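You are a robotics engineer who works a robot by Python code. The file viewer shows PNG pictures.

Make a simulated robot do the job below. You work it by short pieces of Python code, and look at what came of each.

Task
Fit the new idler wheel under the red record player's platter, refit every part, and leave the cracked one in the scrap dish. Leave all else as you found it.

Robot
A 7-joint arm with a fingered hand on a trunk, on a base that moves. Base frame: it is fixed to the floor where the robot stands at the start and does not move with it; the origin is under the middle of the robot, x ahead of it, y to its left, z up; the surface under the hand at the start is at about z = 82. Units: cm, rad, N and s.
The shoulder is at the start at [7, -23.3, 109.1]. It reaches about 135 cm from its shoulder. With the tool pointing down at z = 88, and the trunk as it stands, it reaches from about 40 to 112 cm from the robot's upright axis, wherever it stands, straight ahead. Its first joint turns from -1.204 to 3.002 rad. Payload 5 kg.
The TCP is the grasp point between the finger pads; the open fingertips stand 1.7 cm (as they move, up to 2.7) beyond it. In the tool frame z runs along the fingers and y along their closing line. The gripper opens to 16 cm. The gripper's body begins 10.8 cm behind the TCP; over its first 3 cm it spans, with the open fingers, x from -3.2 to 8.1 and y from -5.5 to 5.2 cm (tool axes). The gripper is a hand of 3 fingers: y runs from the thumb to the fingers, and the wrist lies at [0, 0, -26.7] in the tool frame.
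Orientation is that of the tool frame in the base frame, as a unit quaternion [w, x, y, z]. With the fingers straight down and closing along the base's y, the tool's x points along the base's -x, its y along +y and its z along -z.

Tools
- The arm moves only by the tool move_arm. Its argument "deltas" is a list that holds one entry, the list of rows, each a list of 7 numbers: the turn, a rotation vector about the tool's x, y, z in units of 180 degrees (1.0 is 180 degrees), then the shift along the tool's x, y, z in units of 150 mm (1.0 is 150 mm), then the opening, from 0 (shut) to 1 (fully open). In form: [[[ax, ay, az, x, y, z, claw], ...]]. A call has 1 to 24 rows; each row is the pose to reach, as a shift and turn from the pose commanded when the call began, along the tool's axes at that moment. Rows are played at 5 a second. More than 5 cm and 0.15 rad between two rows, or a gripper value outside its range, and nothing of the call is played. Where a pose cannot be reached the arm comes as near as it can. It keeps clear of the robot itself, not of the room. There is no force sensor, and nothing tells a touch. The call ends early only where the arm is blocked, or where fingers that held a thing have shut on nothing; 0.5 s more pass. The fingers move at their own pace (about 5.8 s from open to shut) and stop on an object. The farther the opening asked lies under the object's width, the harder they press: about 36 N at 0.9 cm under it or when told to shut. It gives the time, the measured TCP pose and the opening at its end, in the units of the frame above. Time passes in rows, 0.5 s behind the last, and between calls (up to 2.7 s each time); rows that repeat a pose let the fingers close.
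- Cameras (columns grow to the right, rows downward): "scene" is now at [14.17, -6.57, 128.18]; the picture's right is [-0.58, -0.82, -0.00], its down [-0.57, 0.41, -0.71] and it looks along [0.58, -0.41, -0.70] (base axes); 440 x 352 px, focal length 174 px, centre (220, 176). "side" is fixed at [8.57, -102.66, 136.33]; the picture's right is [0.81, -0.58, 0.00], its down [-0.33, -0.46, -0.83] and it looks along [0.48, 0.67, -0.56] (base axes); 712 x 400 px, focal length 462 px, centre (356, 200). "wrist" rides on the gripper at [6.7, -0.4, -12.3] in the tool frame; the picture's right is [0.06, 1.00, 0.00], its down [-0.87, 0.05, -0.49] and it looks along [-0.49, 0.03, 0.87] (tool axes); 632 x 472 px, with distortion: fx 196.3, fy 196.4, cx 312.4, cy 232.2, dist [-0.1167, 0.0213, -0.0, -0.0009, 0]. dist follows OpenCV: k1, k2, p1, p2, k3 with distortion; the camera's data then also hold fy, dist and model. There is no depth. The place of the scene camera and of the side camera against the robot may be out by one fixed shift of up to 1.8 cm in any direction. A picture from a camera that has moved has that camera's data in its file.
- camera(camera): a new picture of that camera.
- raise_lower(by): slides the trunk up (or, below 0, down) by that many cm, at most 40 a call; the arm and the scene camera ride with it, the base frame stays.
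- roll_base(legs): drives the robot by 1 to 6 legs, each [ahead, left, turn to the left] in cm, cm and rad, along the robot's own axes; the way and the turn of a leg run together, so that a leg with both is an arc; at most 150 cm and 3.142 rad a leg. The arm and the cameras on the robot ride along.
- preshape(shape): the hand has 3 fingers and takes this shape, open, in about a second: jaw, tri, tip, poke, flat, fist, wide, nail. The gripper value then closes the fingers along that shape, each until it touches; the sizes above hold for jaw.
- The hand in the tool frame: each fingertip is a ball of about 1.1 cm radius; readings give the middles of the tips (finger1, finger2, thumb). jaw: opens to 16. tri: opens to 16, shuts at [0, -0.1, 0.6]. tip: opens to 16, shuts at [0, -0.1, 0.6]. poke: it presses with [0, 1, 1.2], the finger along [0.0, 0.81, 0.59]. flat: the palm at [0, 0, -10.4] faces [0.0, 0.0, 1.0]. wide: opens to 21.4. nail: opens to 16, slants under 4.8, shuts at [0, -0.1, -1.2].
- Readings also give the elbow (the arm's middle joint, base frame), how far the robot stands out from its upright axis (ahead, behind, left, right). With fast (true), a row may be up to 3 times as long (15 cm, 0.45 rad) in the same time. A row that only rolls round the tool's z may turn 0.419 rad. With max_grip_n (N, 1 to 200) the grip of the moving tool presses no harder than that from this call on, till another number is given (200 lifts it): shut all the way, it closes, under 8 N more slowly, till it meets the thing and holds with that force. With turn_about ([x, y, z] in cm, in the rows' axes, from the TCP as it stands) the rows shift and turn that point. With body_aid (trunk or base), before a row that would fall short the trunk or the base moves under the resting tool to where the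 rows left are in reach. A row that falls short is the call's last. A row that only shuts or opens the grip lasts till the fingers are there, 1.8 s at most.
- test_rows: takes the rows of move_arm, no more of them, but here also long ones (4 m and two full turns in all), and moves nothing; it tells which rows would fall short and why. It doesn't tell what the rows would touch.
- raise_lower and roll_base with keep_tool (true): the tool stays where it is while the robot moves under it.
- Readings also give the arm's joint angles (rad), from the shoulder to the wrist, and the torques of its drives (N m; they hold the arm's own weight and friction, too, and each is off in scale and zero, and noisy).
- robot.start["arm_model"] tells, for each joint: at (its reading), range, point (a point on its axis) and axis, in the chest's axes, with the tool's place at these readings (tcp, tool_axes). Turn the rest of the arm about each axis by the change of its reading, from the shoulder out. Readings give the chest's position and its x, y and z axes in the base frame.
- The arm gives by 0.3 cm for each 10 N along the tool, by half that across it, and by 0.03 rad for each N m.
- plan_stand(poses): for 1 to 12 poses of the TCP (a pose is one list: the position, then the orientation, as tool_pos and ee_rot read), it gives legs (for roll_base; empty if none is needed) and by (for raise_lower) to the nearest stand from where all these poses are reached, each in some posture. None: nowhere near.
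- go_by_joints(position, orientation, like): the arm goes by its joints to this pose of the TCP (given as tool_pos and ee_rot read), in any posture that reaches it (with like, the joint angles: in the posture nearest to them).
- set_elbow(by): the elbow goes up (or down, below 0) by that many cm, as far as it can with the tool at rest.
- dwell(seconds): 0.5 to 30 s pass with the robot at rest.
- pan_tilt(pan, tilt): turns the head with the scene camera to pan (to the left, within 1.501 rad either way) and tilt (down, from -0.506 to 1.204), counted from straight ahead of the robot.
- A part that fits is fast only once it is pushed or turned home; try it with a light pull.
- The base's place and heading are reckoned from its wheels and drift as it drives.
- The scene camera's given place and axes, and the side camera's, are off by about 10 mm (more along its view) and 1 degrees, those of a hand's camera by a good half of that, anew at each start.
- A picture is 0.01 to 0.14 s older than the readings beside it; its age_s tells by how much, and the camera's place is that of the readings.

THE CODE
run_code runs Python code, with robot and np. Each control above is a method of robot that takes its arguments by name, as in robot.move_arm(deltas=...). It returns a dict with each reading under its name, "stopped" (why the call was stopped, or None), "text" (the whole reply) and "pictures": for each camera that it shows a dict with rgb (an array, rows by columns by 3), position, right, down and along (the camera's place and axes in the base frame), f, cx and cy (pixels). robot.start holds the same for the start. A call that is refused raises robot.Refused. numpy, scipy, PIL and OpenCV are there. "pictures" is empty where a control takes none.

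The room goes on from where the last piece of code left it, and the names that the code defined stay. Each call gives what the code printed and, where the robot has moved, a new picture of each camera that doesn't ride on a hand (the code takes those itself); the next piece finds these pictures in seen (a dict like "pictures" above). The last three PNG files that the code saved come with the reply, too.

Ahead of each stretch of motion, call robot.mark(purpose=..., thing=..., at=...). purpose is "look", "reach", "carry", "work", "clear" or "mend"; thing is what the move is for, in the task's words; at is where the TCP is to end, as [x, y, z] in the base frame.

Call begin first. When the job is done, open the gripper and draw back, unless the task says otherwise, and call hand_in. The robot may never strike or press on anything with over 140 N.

Request:
begin()

```text
The code runs in /workdir/runs/start0.
time: 0.0
tool_pos: [73.75, -21.43, 105.47]
ee_rot: [-0.001, -0.001, 1.0, 0.0]
opening: 15.96
shape: jaw
fingertips: [[1.5, 8.99, 0.63], [-1.44, 9.0, 0.75], [0.05, -9.2, 0.49]]
joint angles: [2.351, 0.595, -2.046, 1.77, -1.463, 0.609, 1.054]
joint torques: [45.01, -8.21, 17.53, -9.73, 0.41, -0.27, 0.11]
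elbow: [42.75, -51.87, 141.81]
trunk travel left (down, up): [-48.1, 45.9]
robot x, y, heading: [-0.19, 0.31, 0.005]
stands out: [80.1, 28.0, 28.0, 62.2]
chest position: [0.47, -0.45, 109.08]
chest axes: [[1.0, 0.0, -0.0042], [0.0, 1.0, 0.0037], [0.0042, -0.0037, 1.0]]
head pan, tilt: [-0.616, 0.771]
at 0 s; pictures: scene, side
```

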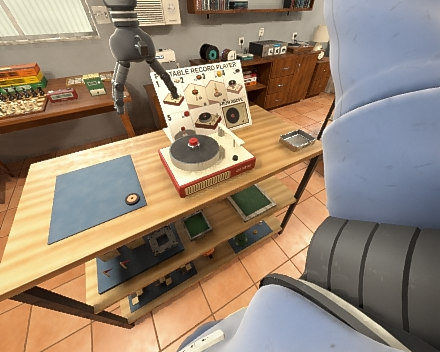

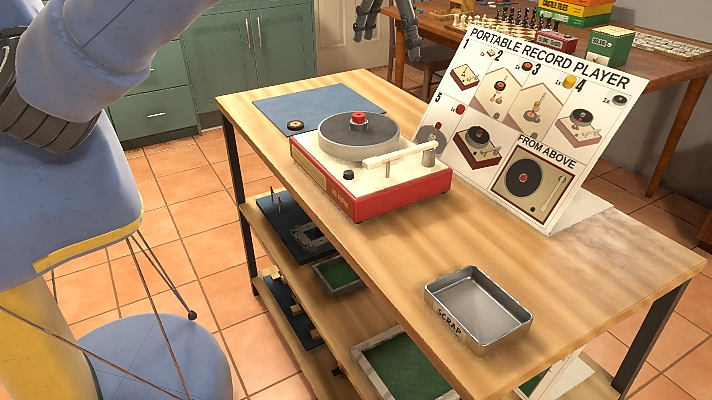

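```python
from PIL import Image
import cv2
print(robot.start.keys())
print(robot.start['arm_model'])
P=robot.start['pictures']
for k,v in P.items():
    print(k,{a:b for a,b in v.items() if a!='rgb'})
def up(img,box,s,name):
    im=Image.fromarray(img).crop(box); im=im.resize((im.width*s,im.height*s),Image.LANCZOS); im.save(name)
up(P['side']['rgb'],(400,10,660,240),5,'a.png')
up(P['side']['rgb'],(240,70,470,240),5,'b.png')
w=robot.camera(camera='wrist')
W=w['pictures']['wrist']
print({a:b for a,b in W.items() if a!='rgb'})
up(W['rgb'],(0,0,632,472),2,'c.png')
```

```text
dict_keys(['stopped', 'text', 'time', 'tool_pos', 'ee_rot', 'opening', 'shape', 'fingertips', 'joint angles', 'joint torques', 'elbow', 'trunk travel left (down, up)', 'robot x, y, heading', 'stands out', 'chest position', 'chest axes', 'head pan, tilt', 'pictures', 'arm_model'])
{'at': [2.35131, 0.59551, -2.0457, 1.77029, -1.46171, 0.60982, 1.05366], 'range': [[-1.15192, 2.96706], [-0.40143, 2.56563], [-2.56563, 2.56563], [0.03491, 2.51327], [-1.46608, 1.46608], [-2.00713, 2.00713], [-3.00197, 3.00197]], 'point': [[6.54, -14.12, 0.13], [6.54, -22.92, 0.17], [16.41, -32.33, 10.06], [41.99, -51.52, 33.24], [67.84, -17.72, 31.58], [72.59, -20.44, 23.9], [72.63, -20.48, 18.4]], 'axis': [[0.0, -1.0, 0.0037], [0.7066, -0.0026, -0.7076], [0.5858, -0.5587, 0.5871], [-0.4469, 0.3816, 0.8091], [0.7082, -0.4016, 0.5806], [0.4946, 0.8691, -0.0021], [0.0074, -0.0066, -1.0]], 'slides': [False, False, False, False, False, False, False], 'tcp': [72.78, -20.62, -2.77], 'tool_axes': [[-1.0, 0.0003, -0.0074], [0.0003, 1.0, -0.0066], [0.0074, -0.0066, -1.0]]}
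scene {'position': array([ 14.17,  -6.57, 128.18]), 'right': array([-5.772e-01, -8.166e-01, -6.000e-04]), 'down': array([-0.5725,  0.4052, -0.7128]), 'along': array([ 0.5823, -0.4111, -0.7014]), 'f': 174.5, 'cx': 220.0, 'cy': 176.0, 'age_s': 0.03}
wrist {'position': array([ 66.98, -21.82, 117.74]), 'right': array([-0.0618,  0.9981,  0.0011]), 'down': array([0.8704, 0.0533, 0.4894]), 'along': array([ 0.4884,  0.0311, -0.872 ]), 'f': 196.3, 'cx': 312.4, 'cy': 232.2, 'fy': 196.4, 'dist': array([-0.1167,  0.0213, -0.    , -0.0009,  0.    ]), 'model': 'radial', 'age_s': 0.018}
side {'position': array([   8.57, -102.66,  136.33]), 'right': array([ 0.8141, -0.5807,  0.    ]), 'down': array([-0.3262, -0.4573, -0.8273]), 'along': array([ 0.4804,  0.6735, -0.5617]), 'f': 462.1, 'cx': 356.0, 'cy': 200.0, 'age_s': 0.096}
{'position': array([ 66.98, -21.82, 117.74]), 'right': array([-0.0618,  0.9981,  0.0011]), 'down': array([0.8704, 0.0533, 0.4894]), 'along': array([ 0.4884,  0.0311, -0.872 ]), 'f': 196.3, 'cx': 312.4, 'cy': 232.2, 'fy': 196.4, 'dist': array([-0.1167,  0.0213, -0.    , -0.0009,  0.    ]), 'model': 'radial', 'age_s': 0.018}
at 0 s; pictures: a.png, b.png, c.png
```

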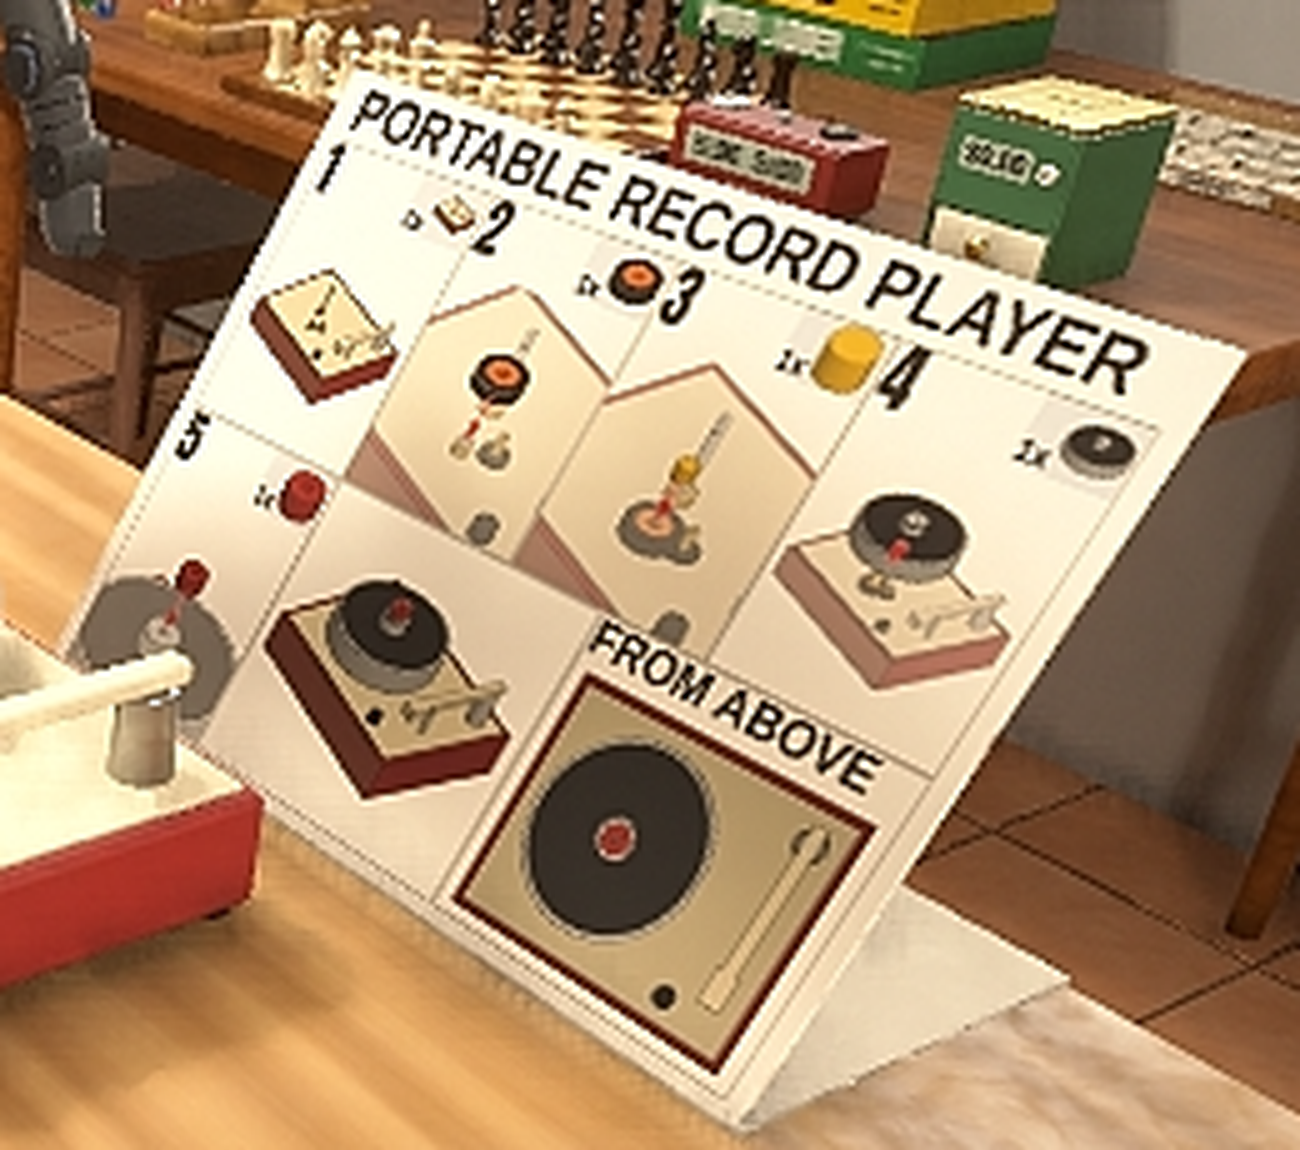

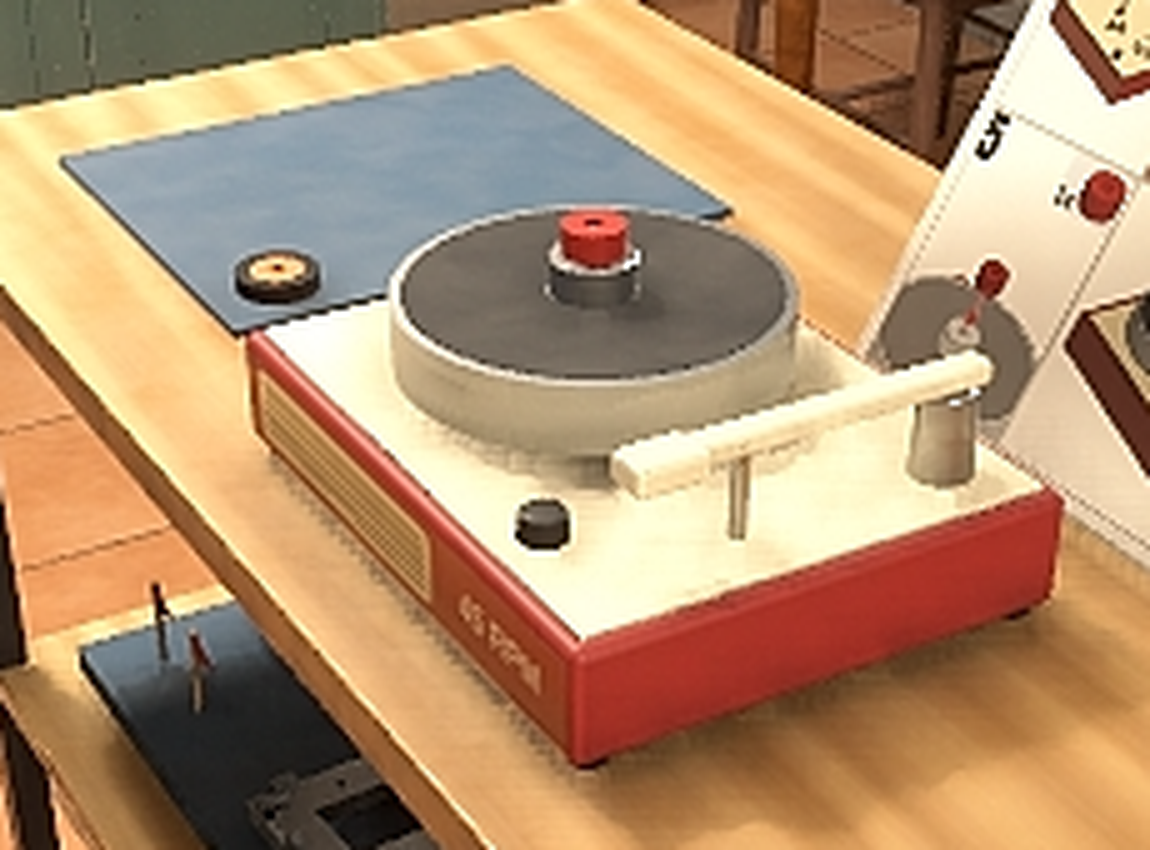

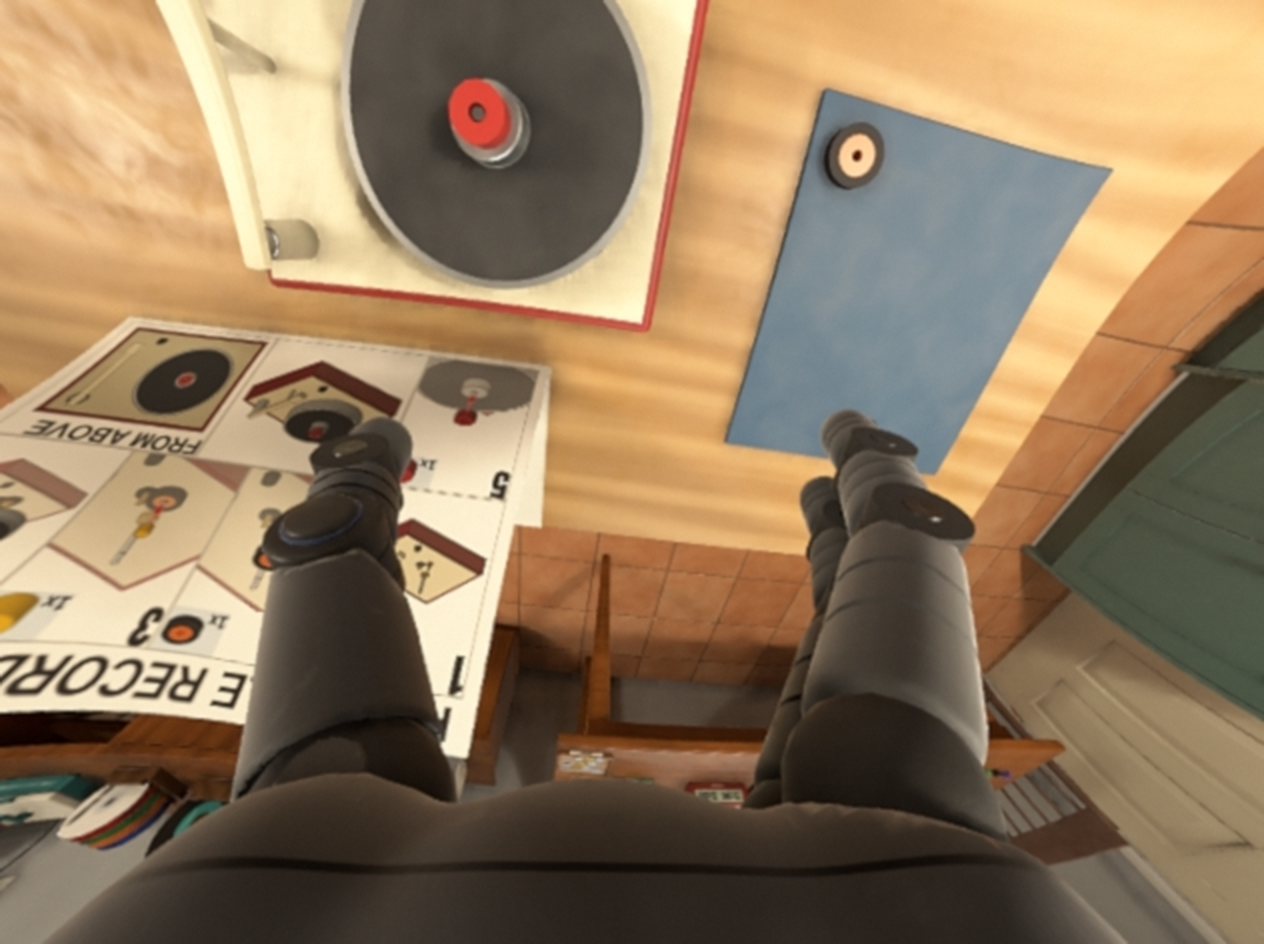

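```python
from scipy.spatial.transform import Rotation as R
from scipy.optimize import least_squares
def ray(c,u,v):
    if 'dist' in c:
        K=np.array([[c['f'],0,c['cx']],[0,c['fy'],c['cy']],[0,0,1]])
        p=cv2.undistortPointsIter(np.array([[[u,v]]],float),K,np.array(c['dist'],float),None,None,(cv2.TERM_CRITERIA_COUNT|cv2.TERM_CRITERIA_EPS,200,1e-10))[0,0]
    else:
        p=[(u-c['cx'])/c['f'],(v-c['cy'])/c['f']]
    d=c['right']*p[0]+c['down']*p[1]+c['along']
    return np.array(c['position'],float),d/np.linalg.norm(d)
def proj(c,X):
    X=np.atleast_2d(X)-c['position']
    z=X@c['along']; x=X@c['right']/z; y=X@c['down']/z
    if 'dist' in c:
        k1,k2,p1,p2,k3=c['dist']; r2=x*x+y*y; s=1+k1*r2+k2*r2**2+k3*r2**3
        x,y=x*s+2*p1*x*y+p2*(r2+2*x*x), y*s+p1*(r2+2*y*y)+2*p2*x*y
        return np.stack([c['f']*x+c['cx'],c['fy']*y+c['cy']],1)
    return np.stack([c['f']*x+c['cx'],c['f']*y+c['cy']],1)
def onz(c,u,v,z):
    o,d=ray(c,u,v); return o+d*(z-o[2])/d[2]
def tri(obs):
    A=np.zeros((3,3));b=np.zeros(3);L=[]
    for c,u,v in obs:
        o,d=ray(c,u,v);M=np.eye(3)-np.outer(d,d);A+=M;b+=M@o;L.append((M,o))
    X=np.linalg.solve(A,b)
    return X,[round(float(np.linalg.norm(M@(X-o))),2) for M,o in L]
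np.set_printoptions(precision=3,suppress=True)
S0=P['side'];C0=P['scene'];W0=W
def bs(x,y): return (240+x/5-0.5,70+y/5-0.5)
def cw(x,y): return (x/2-0.5,y/2-0.5)
for n,a,b in [('redcap',(594,222),(478,113)),('wheel',(277,267),(857,156)),('mat1',(235,333),(825,90)),('mat2',(60,160),(1112,170)),('mat3',(510,65),(936,473)),('mat4',(735,212),(725,442)),('plcorner',(1060,490),(270,281))]:
    print(n,tri([(S0,*bs(*a)),(W0,*cw(*b))]))
up(C0['rgb'],(30,50,330,260),4,'a.png')
up(W0['rgb'],(160,0,340,160),7,'b.png')
up(W0['rgb'],(400,40,460,110),14,'c.png')
```

```text
redcap (array([ 61.567, -28.811,  96.585]), [0.22, 0.22])
wheel (array([58.894, -6.018, 86.503]), [0.39, 0.39])
mat1 (array([54.934, -8.594, 84.979]), [0.37, 0.37])
mat2 (array([56.944, 15.379, 85.239]), [0.74, 0.74])
mat3 (array([82.774,  8.914, 87.839]), [0.05, 0.05])
mat4 (array([ 82.484, -12.124,  85.767]), [0.65, 0.65])
plcorner (array([ 69.942, -48.127,  89.375]), [0.91, 0.91])
at 0 s; pictures: a.png, b.png, c.png
```

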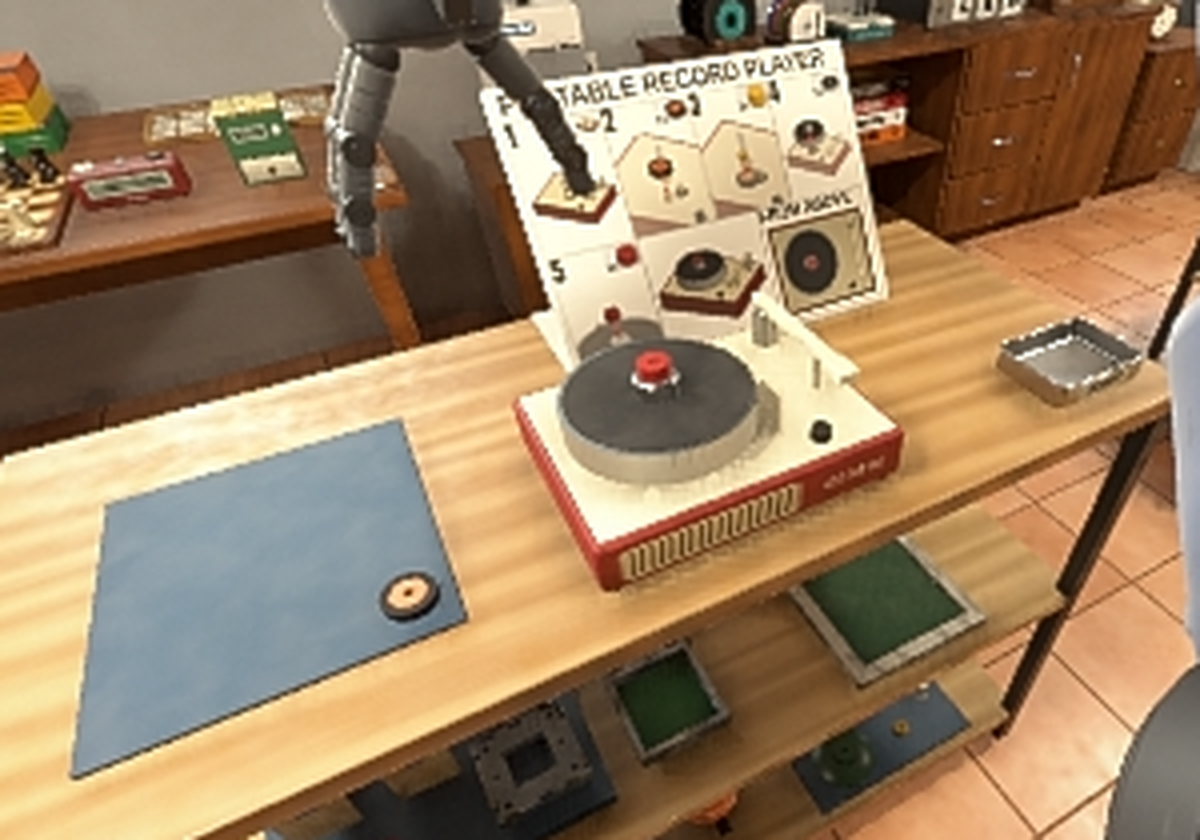

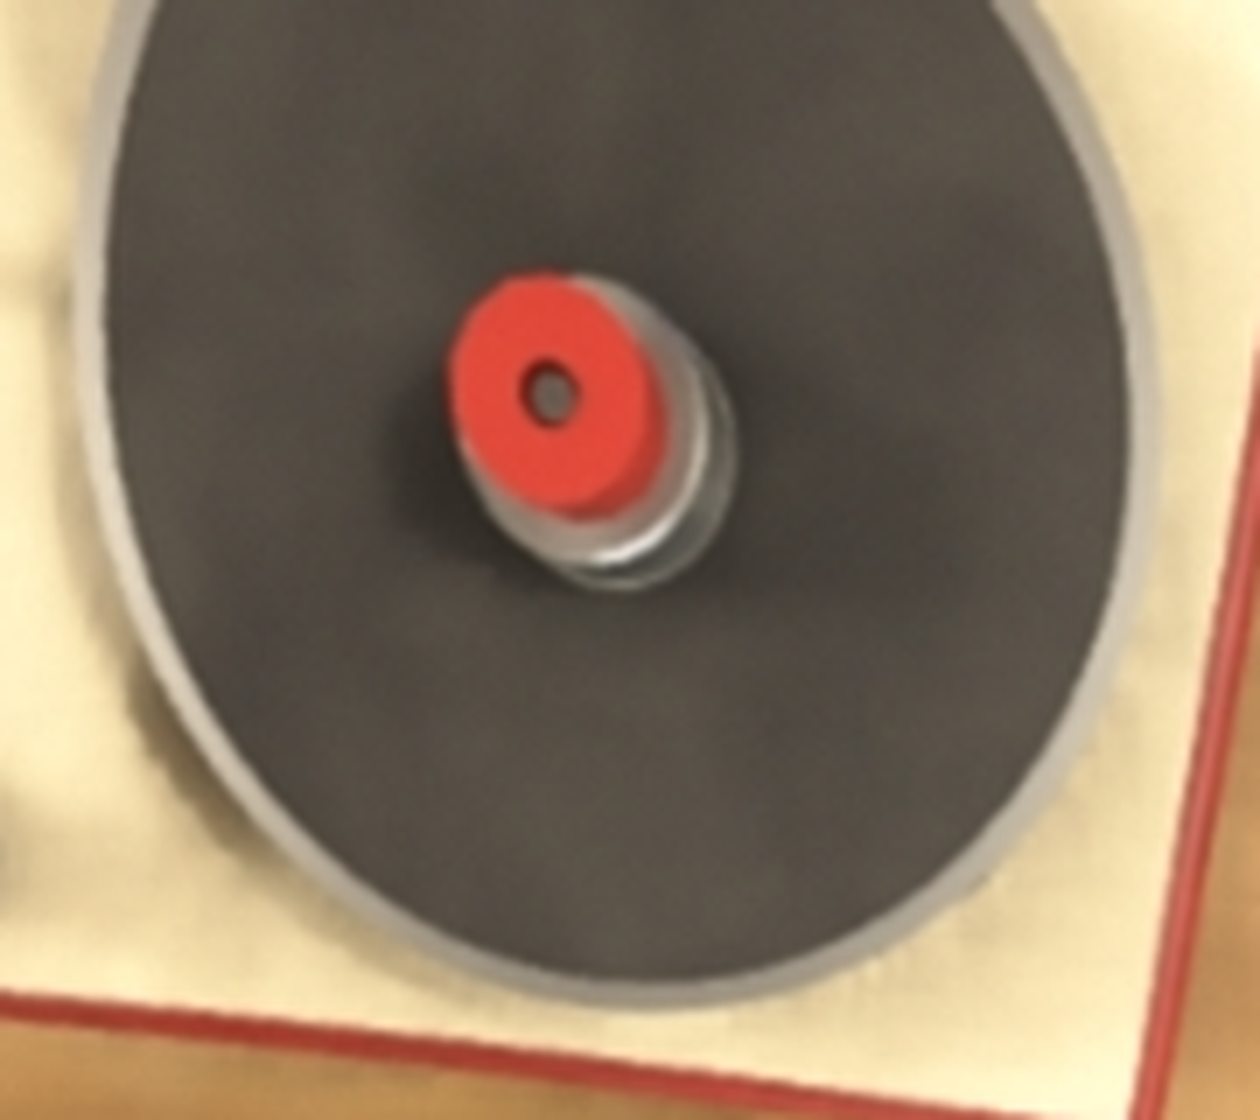

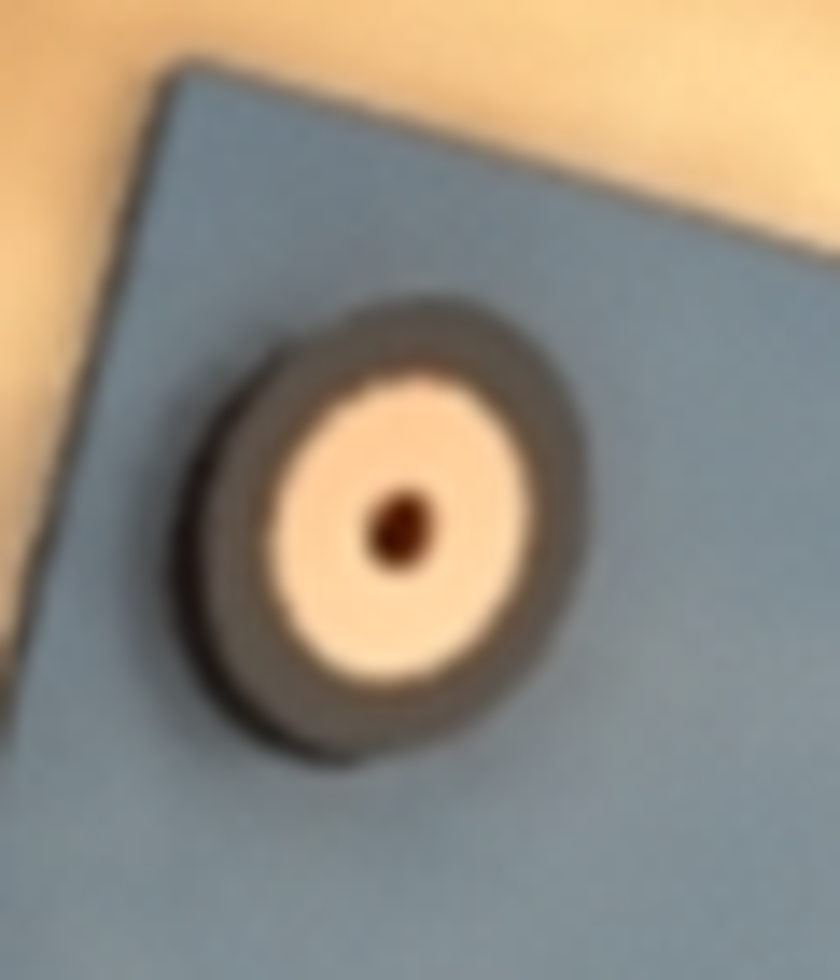

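```python
def qR(q): return R.from_quat([q[1],q[2],q[3],q[0]])
def camM(c): return np.stack([c['right'],c['down'],c['along']],1)
def orth(M):
    U,_,V=np.linalg.svd(M); return U@V
def adj(c,p):
    # p: shift (3) and turn (3) in camera axes
    M=orth(camM(c)); d=dict(c); d['position']=c['position']+M@p[:3]
    M2=M@R.from_rotvec(p[3:6]).as_matrix(); d['right'],d['down'],d['along']=M2.T
    return d
def grab(cam,n=4):
    L=[robot.camera(camera=cam) for i in range(n)]
    c=dict(L[-1]['pictures'][cam]); c['rgb']=np.mean([l['pictures'][cam]['rgb'].astype(float) for l in L],0).round().astype(np.uint8)
    c['rd']={k:v for k,v in L[-1].items() if k!='pictures'}
    return c
W0=grab('wrist');S0=grab('side');C0=grab('scene')
print(W0['rd'])
def sc(x,y): return (30+x/4-0.5,50+y/4-0.5)
def sa(x,y): return (400+x/5-0.5,10+y/5-0.5)
obs={'mat1':dict(c=sc(467,621),s=bs(235,333),w=cw(825,90)),
'mat2':dict(c=sc(72,776),s=bs(60,160),w=cw(1112,170)),
'mat3':dict(c=sc(106,506),s=bs(510,65),w=cw(936,473)),
'mat4':dict(c=sc(402,420),s=bs(735,212),w=cw(725,442)),
'wheel':dict(c=sc(408,592),s=bs(277,267),w=cw(857,156)),
'red':dict(c=sc(654,358),s=bs(594,222),w=cw(477,112.5)),
'pFL':dict(c=sc(600,543),s=bs(260,333)),
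'pFR':dict(c=sc(897,426),s=bs(584,640)),
'pBL':dict(c=sc(520,399),w=cw(643,322)),
'pBR':dict(s=bs(1046,487),w=cw(272,277)),
'bBR':dict(c=sc(888,298),s=sa(738,1132),w=cw(130,318)),
'bTR':dict(c=sc(838,40),s=sa(1243,352)),
'bTL':dict(c=sc(482,90),s=sa(355,70),w=cw(468,757)),
}
cams=dict(c=C0,s=S0,w=W0); names=list(obs)
X0=np.array([tri([(cams[k],*uv) for k,uv in obs[n].items()])[0] for n in names])
def res(x):
    cc={k:adj(cams[k],x[6*i:6*i+6]) for i,k in enumerate('csw')}
    X=x[18:].reshape(-1,3); r=[]
    for i,n in enumerate(names):
        for k,uv in obs[n].items(): r+=list((proj(cc[k],X[i])[0]-uv)/0.6)
    for i,s in enumerate([1.3,1.3,0.5]):
        r+=list(x[6*i:6*i+3]/s)+list(x[6*i+3:6*i+6]/(0.015 if i<2 else 0.008))
    r+=list((X[:4,2]-X[:4,2].mean())/0.02)+[(X[:4,2].mean()-82.3)/0.4]
    return np.array(r)
sol=least_squares(res,np.r_[np.zeros(18),X0.ravel()],loss='soft_l1')
print(sol.cost,sol.x[:18].reshape(3,6))
for n,X in zip(names,sol.x[18:].reshape(-1,3)): print(n,X)
print(res(sol.x))
pc,ps,pw=sol.x[:18].reshape(3,6)
up(S0['rgb'],(310,95,410,175),12,'a.png')
up(S0['rgb'],(340,0,440,75),12,'b.png')
up(W0['rgb'],(0,150,290,380),4,'c.png')
Image.open('c.png').rotate(180).save('c.png')
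```

```text
{'stopped': None, 'text': 'taken', 'taken': ''}
5.061259280945795 [[ 0.675  0.179  0.791 -0.001  0.004 -0.003]
 [-0.26   0.752  0.473 -0.013 -0.001 -0.002]
 [ 0.079  0.208 -0.293 -0.006 -0.002 -0.   ]]
mat1 [54.43  -7.623 82.229]
mat2 [56.798 17.973 82.231]
mat3 [86.24  15.202 82.228]
mat4 [ 84.01  -10.558  82.229]
wheel [58.645 -4.662 83.533]
red [ 60.939 -29.409  94.688]
pFL [ 50.537 -18.211  87.901]
pFR [ 48.099 -46.668  88.119]
pBL [ 71.862 -20.196  87.939]
pBR [ 69.286 -48.568  88.121]
bBR [ 73.495 -69.994  82.745]
bTR [ 88.372 -71.028 108.763]
bTL [ 92.098 -29.23  108.483]
[ 0.343 -0.756  0.093  0.486  0.481 -0.017 -0.379  0.672  0.097 -0.613
 -0.629 -0.228  0.313 -0.658 -0.504  0.192  0.257  0.258 -0.053 -0.681
 -0.155  0.107  0.029 -0.035  0.216 -0.241  0.382  0.471  0.419 -0.061
 -0.109  0.658  0.334 -0.238 -0.028 -0.076  0.157  0.34   0.158 -0.216
 -0.081 -0.165 -0.055  0.071  0.047 -0.008  0.018  0.007 -0.462  0.204
 -0.186  0.329  0.233 -0.522 -0.091  0.078  0.071  0.036  0.076  0.304
  0.025 -0.11  -0.718  0.697  0.082 -0.349 -0.199 -0.092  0.519  0.138
  0.609 -0.074  0.265 -0.233 -0.2    0.579  0.364 -0.861 -0.097 -0.103
  0.159  0.415 -0.587 -0.75  -0.307 -0.031 -0.018  0.078 -0.039 -0.021
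 -0.177]
at 0 s; pictures: a.png, b.png, c.png
```

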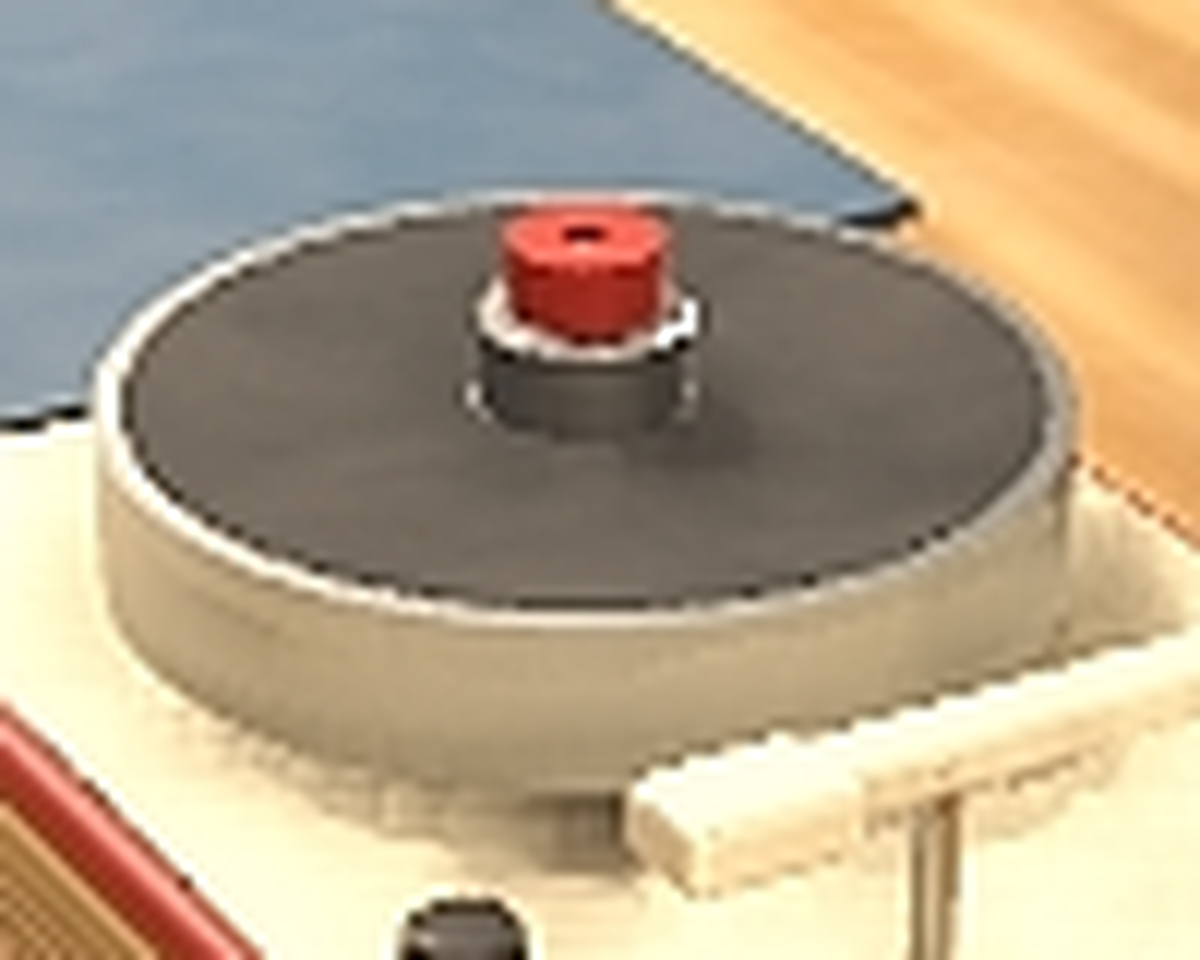

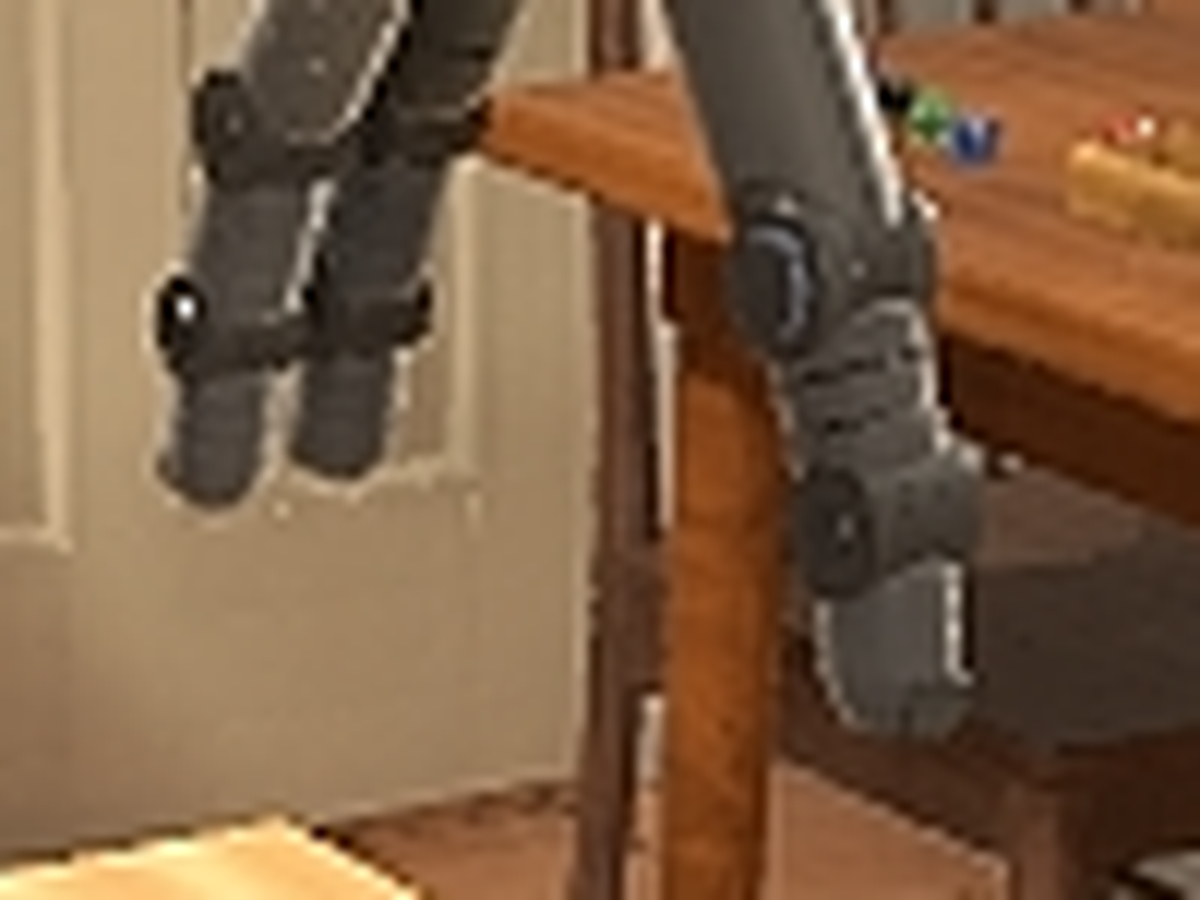

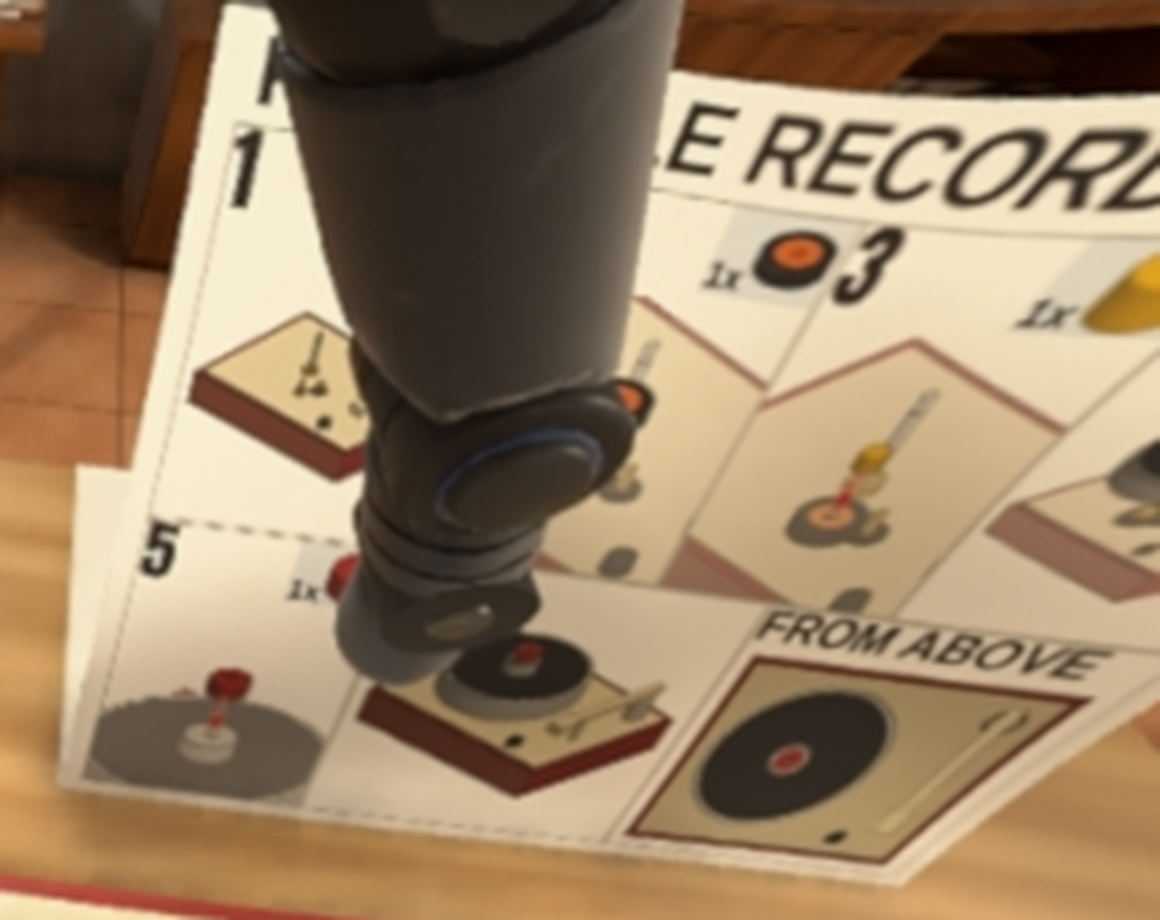

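```python
R0=R.from_quat([0,1,0,0])
def yawR(a): return R.from_rotvec([0,0,a])*R0
cmd=dict(p=np.array(robot.start['tool_pos'],float),R=qR(robot.start['ee_rot']),o=16.0)
last=dict(robot.start)
W0['rd']={k:v for k,v in robot.start.items() if k not in('pictures','arm_model')}
def mkrows(poses):
    rows=[]
    for p,Rr,o in poses:
        rv=(cmd['R'].inv()*Rr).as_rotvec()/np.pi
        sh=cmd['R'].inv().apply(np.array(p)-cmd['p'])/15
        rows.append([float(v) for v in list(rv)+list(sh)+[np.clip(o/16,0,1)]])
    return rows
def show(r):
    print({k:r.get(k) for k in ['stopped','time','tool_pos','ee_rot','opening','fingertips','joint angles','joint torques','chest position']})
def play(poses,quiet=False,**kw):
    global last
    r=robot.move_arm(deltas=[mkrows(poses)],**kw)
    cmd['p'],cmd['R'],cmd['o']=np.array(poses[-1][0],float),poses[-1][1],poses[-1][2]
    last=r
    if not quiet: show(r)
    if r['stopped']: print('STOPPED',r['text'])
    return r
def path(pts,Rr=None,o=None,v=2.5,n=None,rnd=2.0):
    # eased path through pts with rounded corners
    pts=[cmd['p']]+[np.array(p,float) for p in pts]
    D=[pts[0]]
    for i in range(1,len(pts)-1):
        a,b,c=pts[i-1:i+2]; la,lc=np.linalg.norm(a-b),np.linalg.norm(c-b)
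        A=b+(a-b)/la*min(rnd,la/2); Cc=b+(c-b)/lc*min(rnd,lc/2)
        D+=[(1-t)**2*A+2*t*(1-t)*b+t*t*Cc for t in np.linspace(0,1,9)]
    D=np.array(D+[pts[-1]]); s=np.r_[0,np.cumsum(np.linalg.norm(np.diff(D,axis=0),axis=1))]
    Rr=cmd['R'] if Rr is None else Rr; o=cmd['o'] if o is None else o
    rv=(cmd['R'].inv()*Rr).as_rotvec()
    if n is None: n=int(min(24,max(2,np.ceil(max(s[-1]/v,np.linalg.norm(rv)/0.12)*1.3))))
    out=[]
    for i in range(1,n+1):
        t=i/n; e=0.4*t+0.6*(3*t*t-2*t**3)
        out.append((np.array([np.interp(e*s[-1],s,D[:,k]) for k in range(3)]),cmd['R']*R.from_rotvec(rv*e),o))
    return out
def wr(n=3):
    c=grab('wrist',n); c['rd']={k:v for k,v in last.items() if k!='pictures'}; c['cmd']=dict(cmd); return c
tst=[((61,-29.4,101),R0,6),((61,-29.4,94.8),R0,6),((60,10,90),R0,6),((60,10,84),R0,6),((74,3,88),R0,6),((58.6,-4.7,84),R0,6),((56,-29,100),R0,6),((56,-29,90),R0,6),((48,-75,100),R0,6),((48,-75,85),R0,6)]
print(robot.test_rows(deltas=[mkrows(tst)])['text'])
Sc=adj(S0,ps)
print([onz(Sc,u,v,85) for u,v in [(423,287),(473,264),(534,317),(483,347)]])
robot.mark(purpose='reach',thing='red cap on the spindle',at=[60.9,-29.2,94.8])
r=play(path([(60.9,-29.2,101.5)],R0,6.0,n=12))
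print(r['text'])
W1=wr(); S1=grab('side')
up(W1['rgb'],(0,0,632,472),2,'a.png')
```

```text
would fall short: row 9, 10 (row 9: joint 3, 5 at its end (1 is at the shoulder); short by 28.9 cm and 0.0 rad; another posture of the arm reaches the last pose; with body_aid the robot looks for a place from which the rows are in reach)
fingertips at the last pose, as now bent (base frame): [[46.2, -65.8, 84.4], [49.2, -65.8, 84.4], [47.7, -84.0, 84.6]]
[array([ 45.19 , -68.067,  85.   ]), array([ 55.086, -68.912,  85.   ]), array([ 53.957, -81.372,  85.   ]), array([ 44.29 , -80.691,  85.   ])]
{'stopped': None, 'time': 3.4, 'tool_pos': [60.68, -29.02, 101.77], 'ee_rot': [-0.001, -0.001, 1.0, 0.001], 'opening': 5.9, 'fingertips': [[1.51, 3.92, 0.58], [-1.5, 3.98, 0.6], [0.0, -4.16, 0.45]], 'joint angles': [2.574, 0.789, -2.244, 2.131, -1.321, 0.607, 1.183], 'joint torques': [32.94, -17.23, 14.73, -7.86, 0.21, 0.07, 0.18], 'chest position': [0.32, -0.48, 109.23]}
time: 3.4
tool_pos: [60.68, -29.02, 101.77]
ee_rot: [-0.001, -0.001, 1.0, 0.001]
opening: 5.9
shape: jaw
fingertips: [[1.51, 3.92, 0.58], [-1.5, 3.98, 0.6], [0.0, -4.16, 0.45]]
joint angles: [2.574, 0.789, -2.244, 2.131, -1.321, 0.607, 1.183]
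joint torques: [32.94, -17.23, 14.73, -7.86, 0.21, 0.07, 0.18]
elbow: [31.48, -60.96, 142.94]
joints allow a turn about the tool's z of: [1.745, -4.189]
trunk travel left (down, up): [-48.1, 45.9]
robot x, y, heading: [-0.19, 0.31, 0.005]
stands out: [67.0, 28.0, 28.0, 71.4]
chest position: [0.32, -0.48, 109.23]
chest axes: [[1.0, 0.0, -0.0032], [0.0001, 1.0, 0.0044], [0.0032, -0.0044, 1.0]]
head pan, tilt: [-0.616, 0.771]
at 3 s; pictures: scene, side, a.png
```

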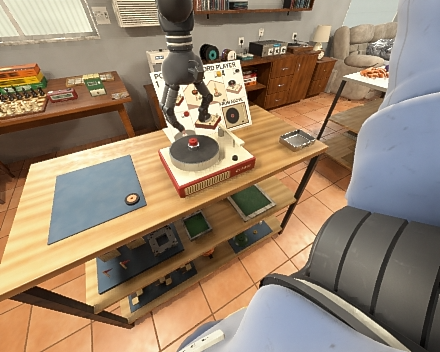

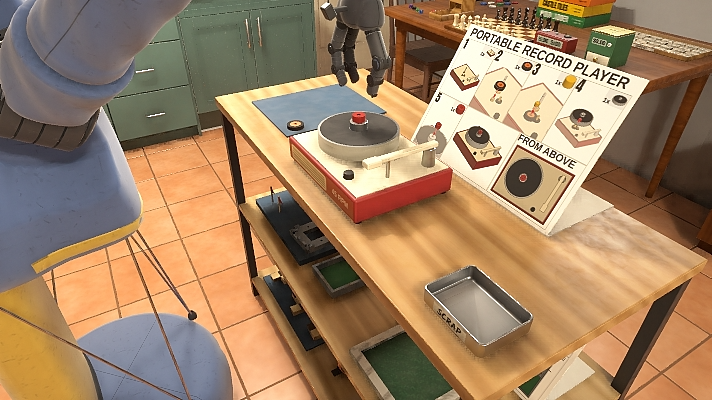

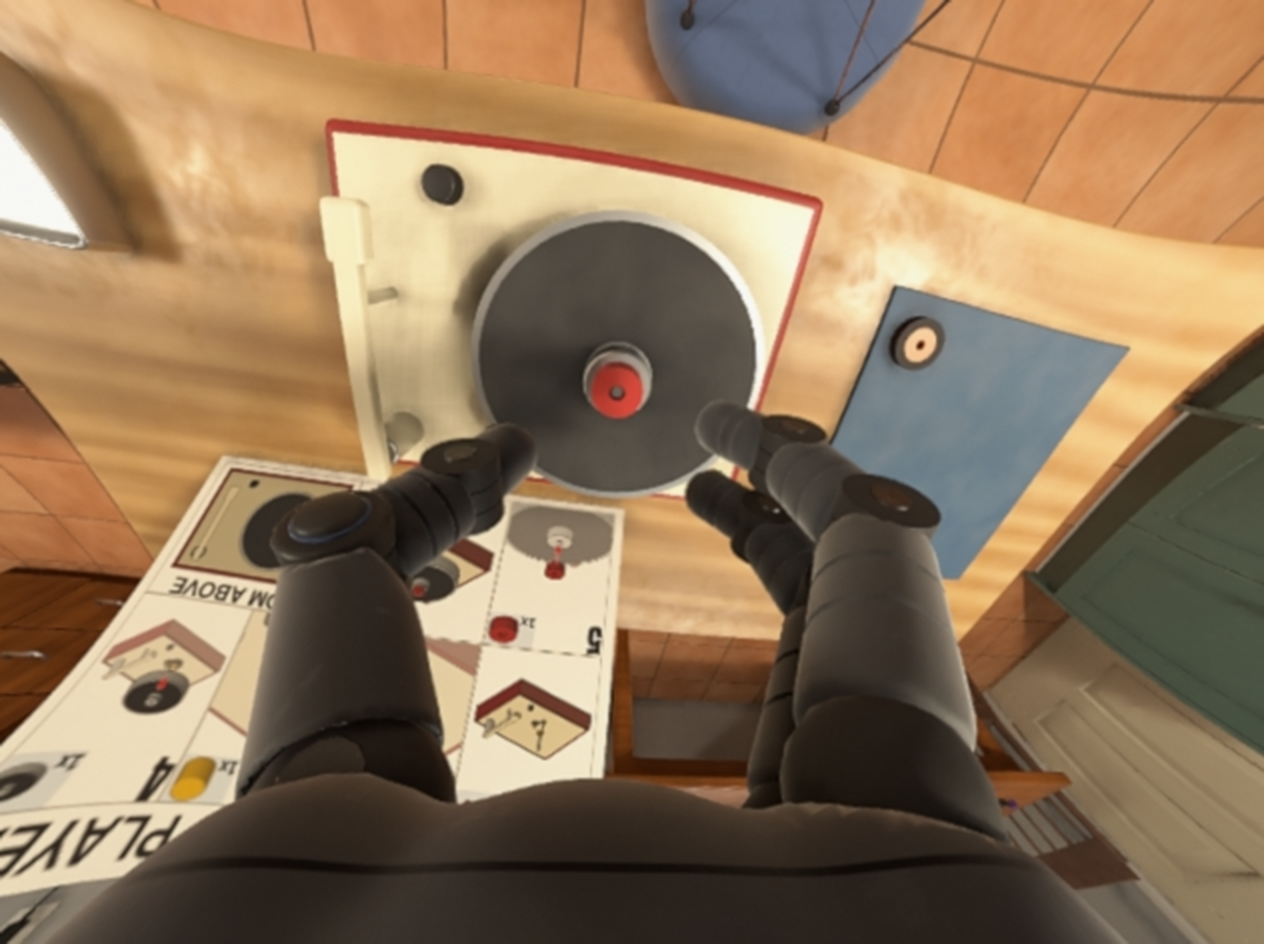

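```python
from scipy.ndimage import map_coordinates, gaussian_filter1d
def circ(c,r,a=None):
    a=np.linspace(0,2*np.pi,73) if a is None else a
    return np.array(c)+r*np.stack([np.cos(a),np.sin(a),0*a],1)
def tips(c):
    rd=c['rd']; return np.array(rd['tool_pos'])+qR(rd['ee_rot']).apply(rd['fingertips'])
def sph(cam,X,r):
    d=X-cam['position'];L=np.linalg.norm(d);d/=L;e1=np.cross(d,[0.3,0.2,1]);e1/=np.linalg.norm(e1);e2=np.cross(d,e1)
    a=np.linspace(0,2*np.pi,49);rr=r*L/np.sqrt(L*L-r*r)
    return X+rr*(np.outer(np.cos(a),e1)+np.outer(np.sin(a),e2))
def ov(cam,box,s,name,curves=(),pts=(),gam=1.0):
    im=Image.fromarray(cam['rgb']).crop(box); im=np.array(im.resize((im.width*s,im.height*s),Image.BICUBIC))
    if gam!=1: im=(255*(im/255.)**gam).astype(np.uint8)
    f=lambda uv:((np.atleast_2d(uv)-box[:2]+0.5)*s)
    for cu in curves:
        for p in f(proj(cam,cu)): cv2.circle(im,(int(p[0]),int(p[1])),1,(0,255,0),-1)
    for pp in pts:
        for p in f(pp): cv2.circle(im,(int(p[0]),int(p[1])),2,(0,120,255),-1)
    Image.fromarray(im).save(name)
S1['rd']=W1['rd'];S0['rd']=W0['rd']
cx,cy=60.94,-29.41
cv_=[circ((cx,cy,94.69),1.45),circ((cx,cy,93.1),1.95),circ((cx,cy,91.5),8.75)]
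a=adj(W1,pw); ov(a,(220,90,400,270),6,'a.png',cv_+[sph(a,t,1.1) for t in tips(W1)],gam=0.7)
a=adj(S1,ps); ov(a,(310,55,410,165),10,'b.png',cv_+[sph(a,t,1.1) for t in tips(W1)],gam=0.7)
a=adj(W0,pw); ov(a,(150,0,460,280),4,'c.png',cv_+[sph(a,t,1.1) for t in tips(W0)],gam=0.7)
for w in (W0,W1):
    Rt=qR(w['rd']['ee_rot']); print(Rt.inv().apply(w['position']-w['rd']['tool_pos']),Rt.inv().apply(camM(w).T))
```

```text
[  6.795  -0.376 -12.256] [[ 0.06   0.998 -0.001]
 [-0.87   0.052 -0.491]
 [-0.49   0.03   0.871]]
[  6.705  -0.402 -12.227] [[ 0.061  0.998  0.   ]
 [-0.869  0.054 -0.492]
 [-0.491  0.03   0.871]]
at 3 s; pictures: a.png, b.png, c.png
```

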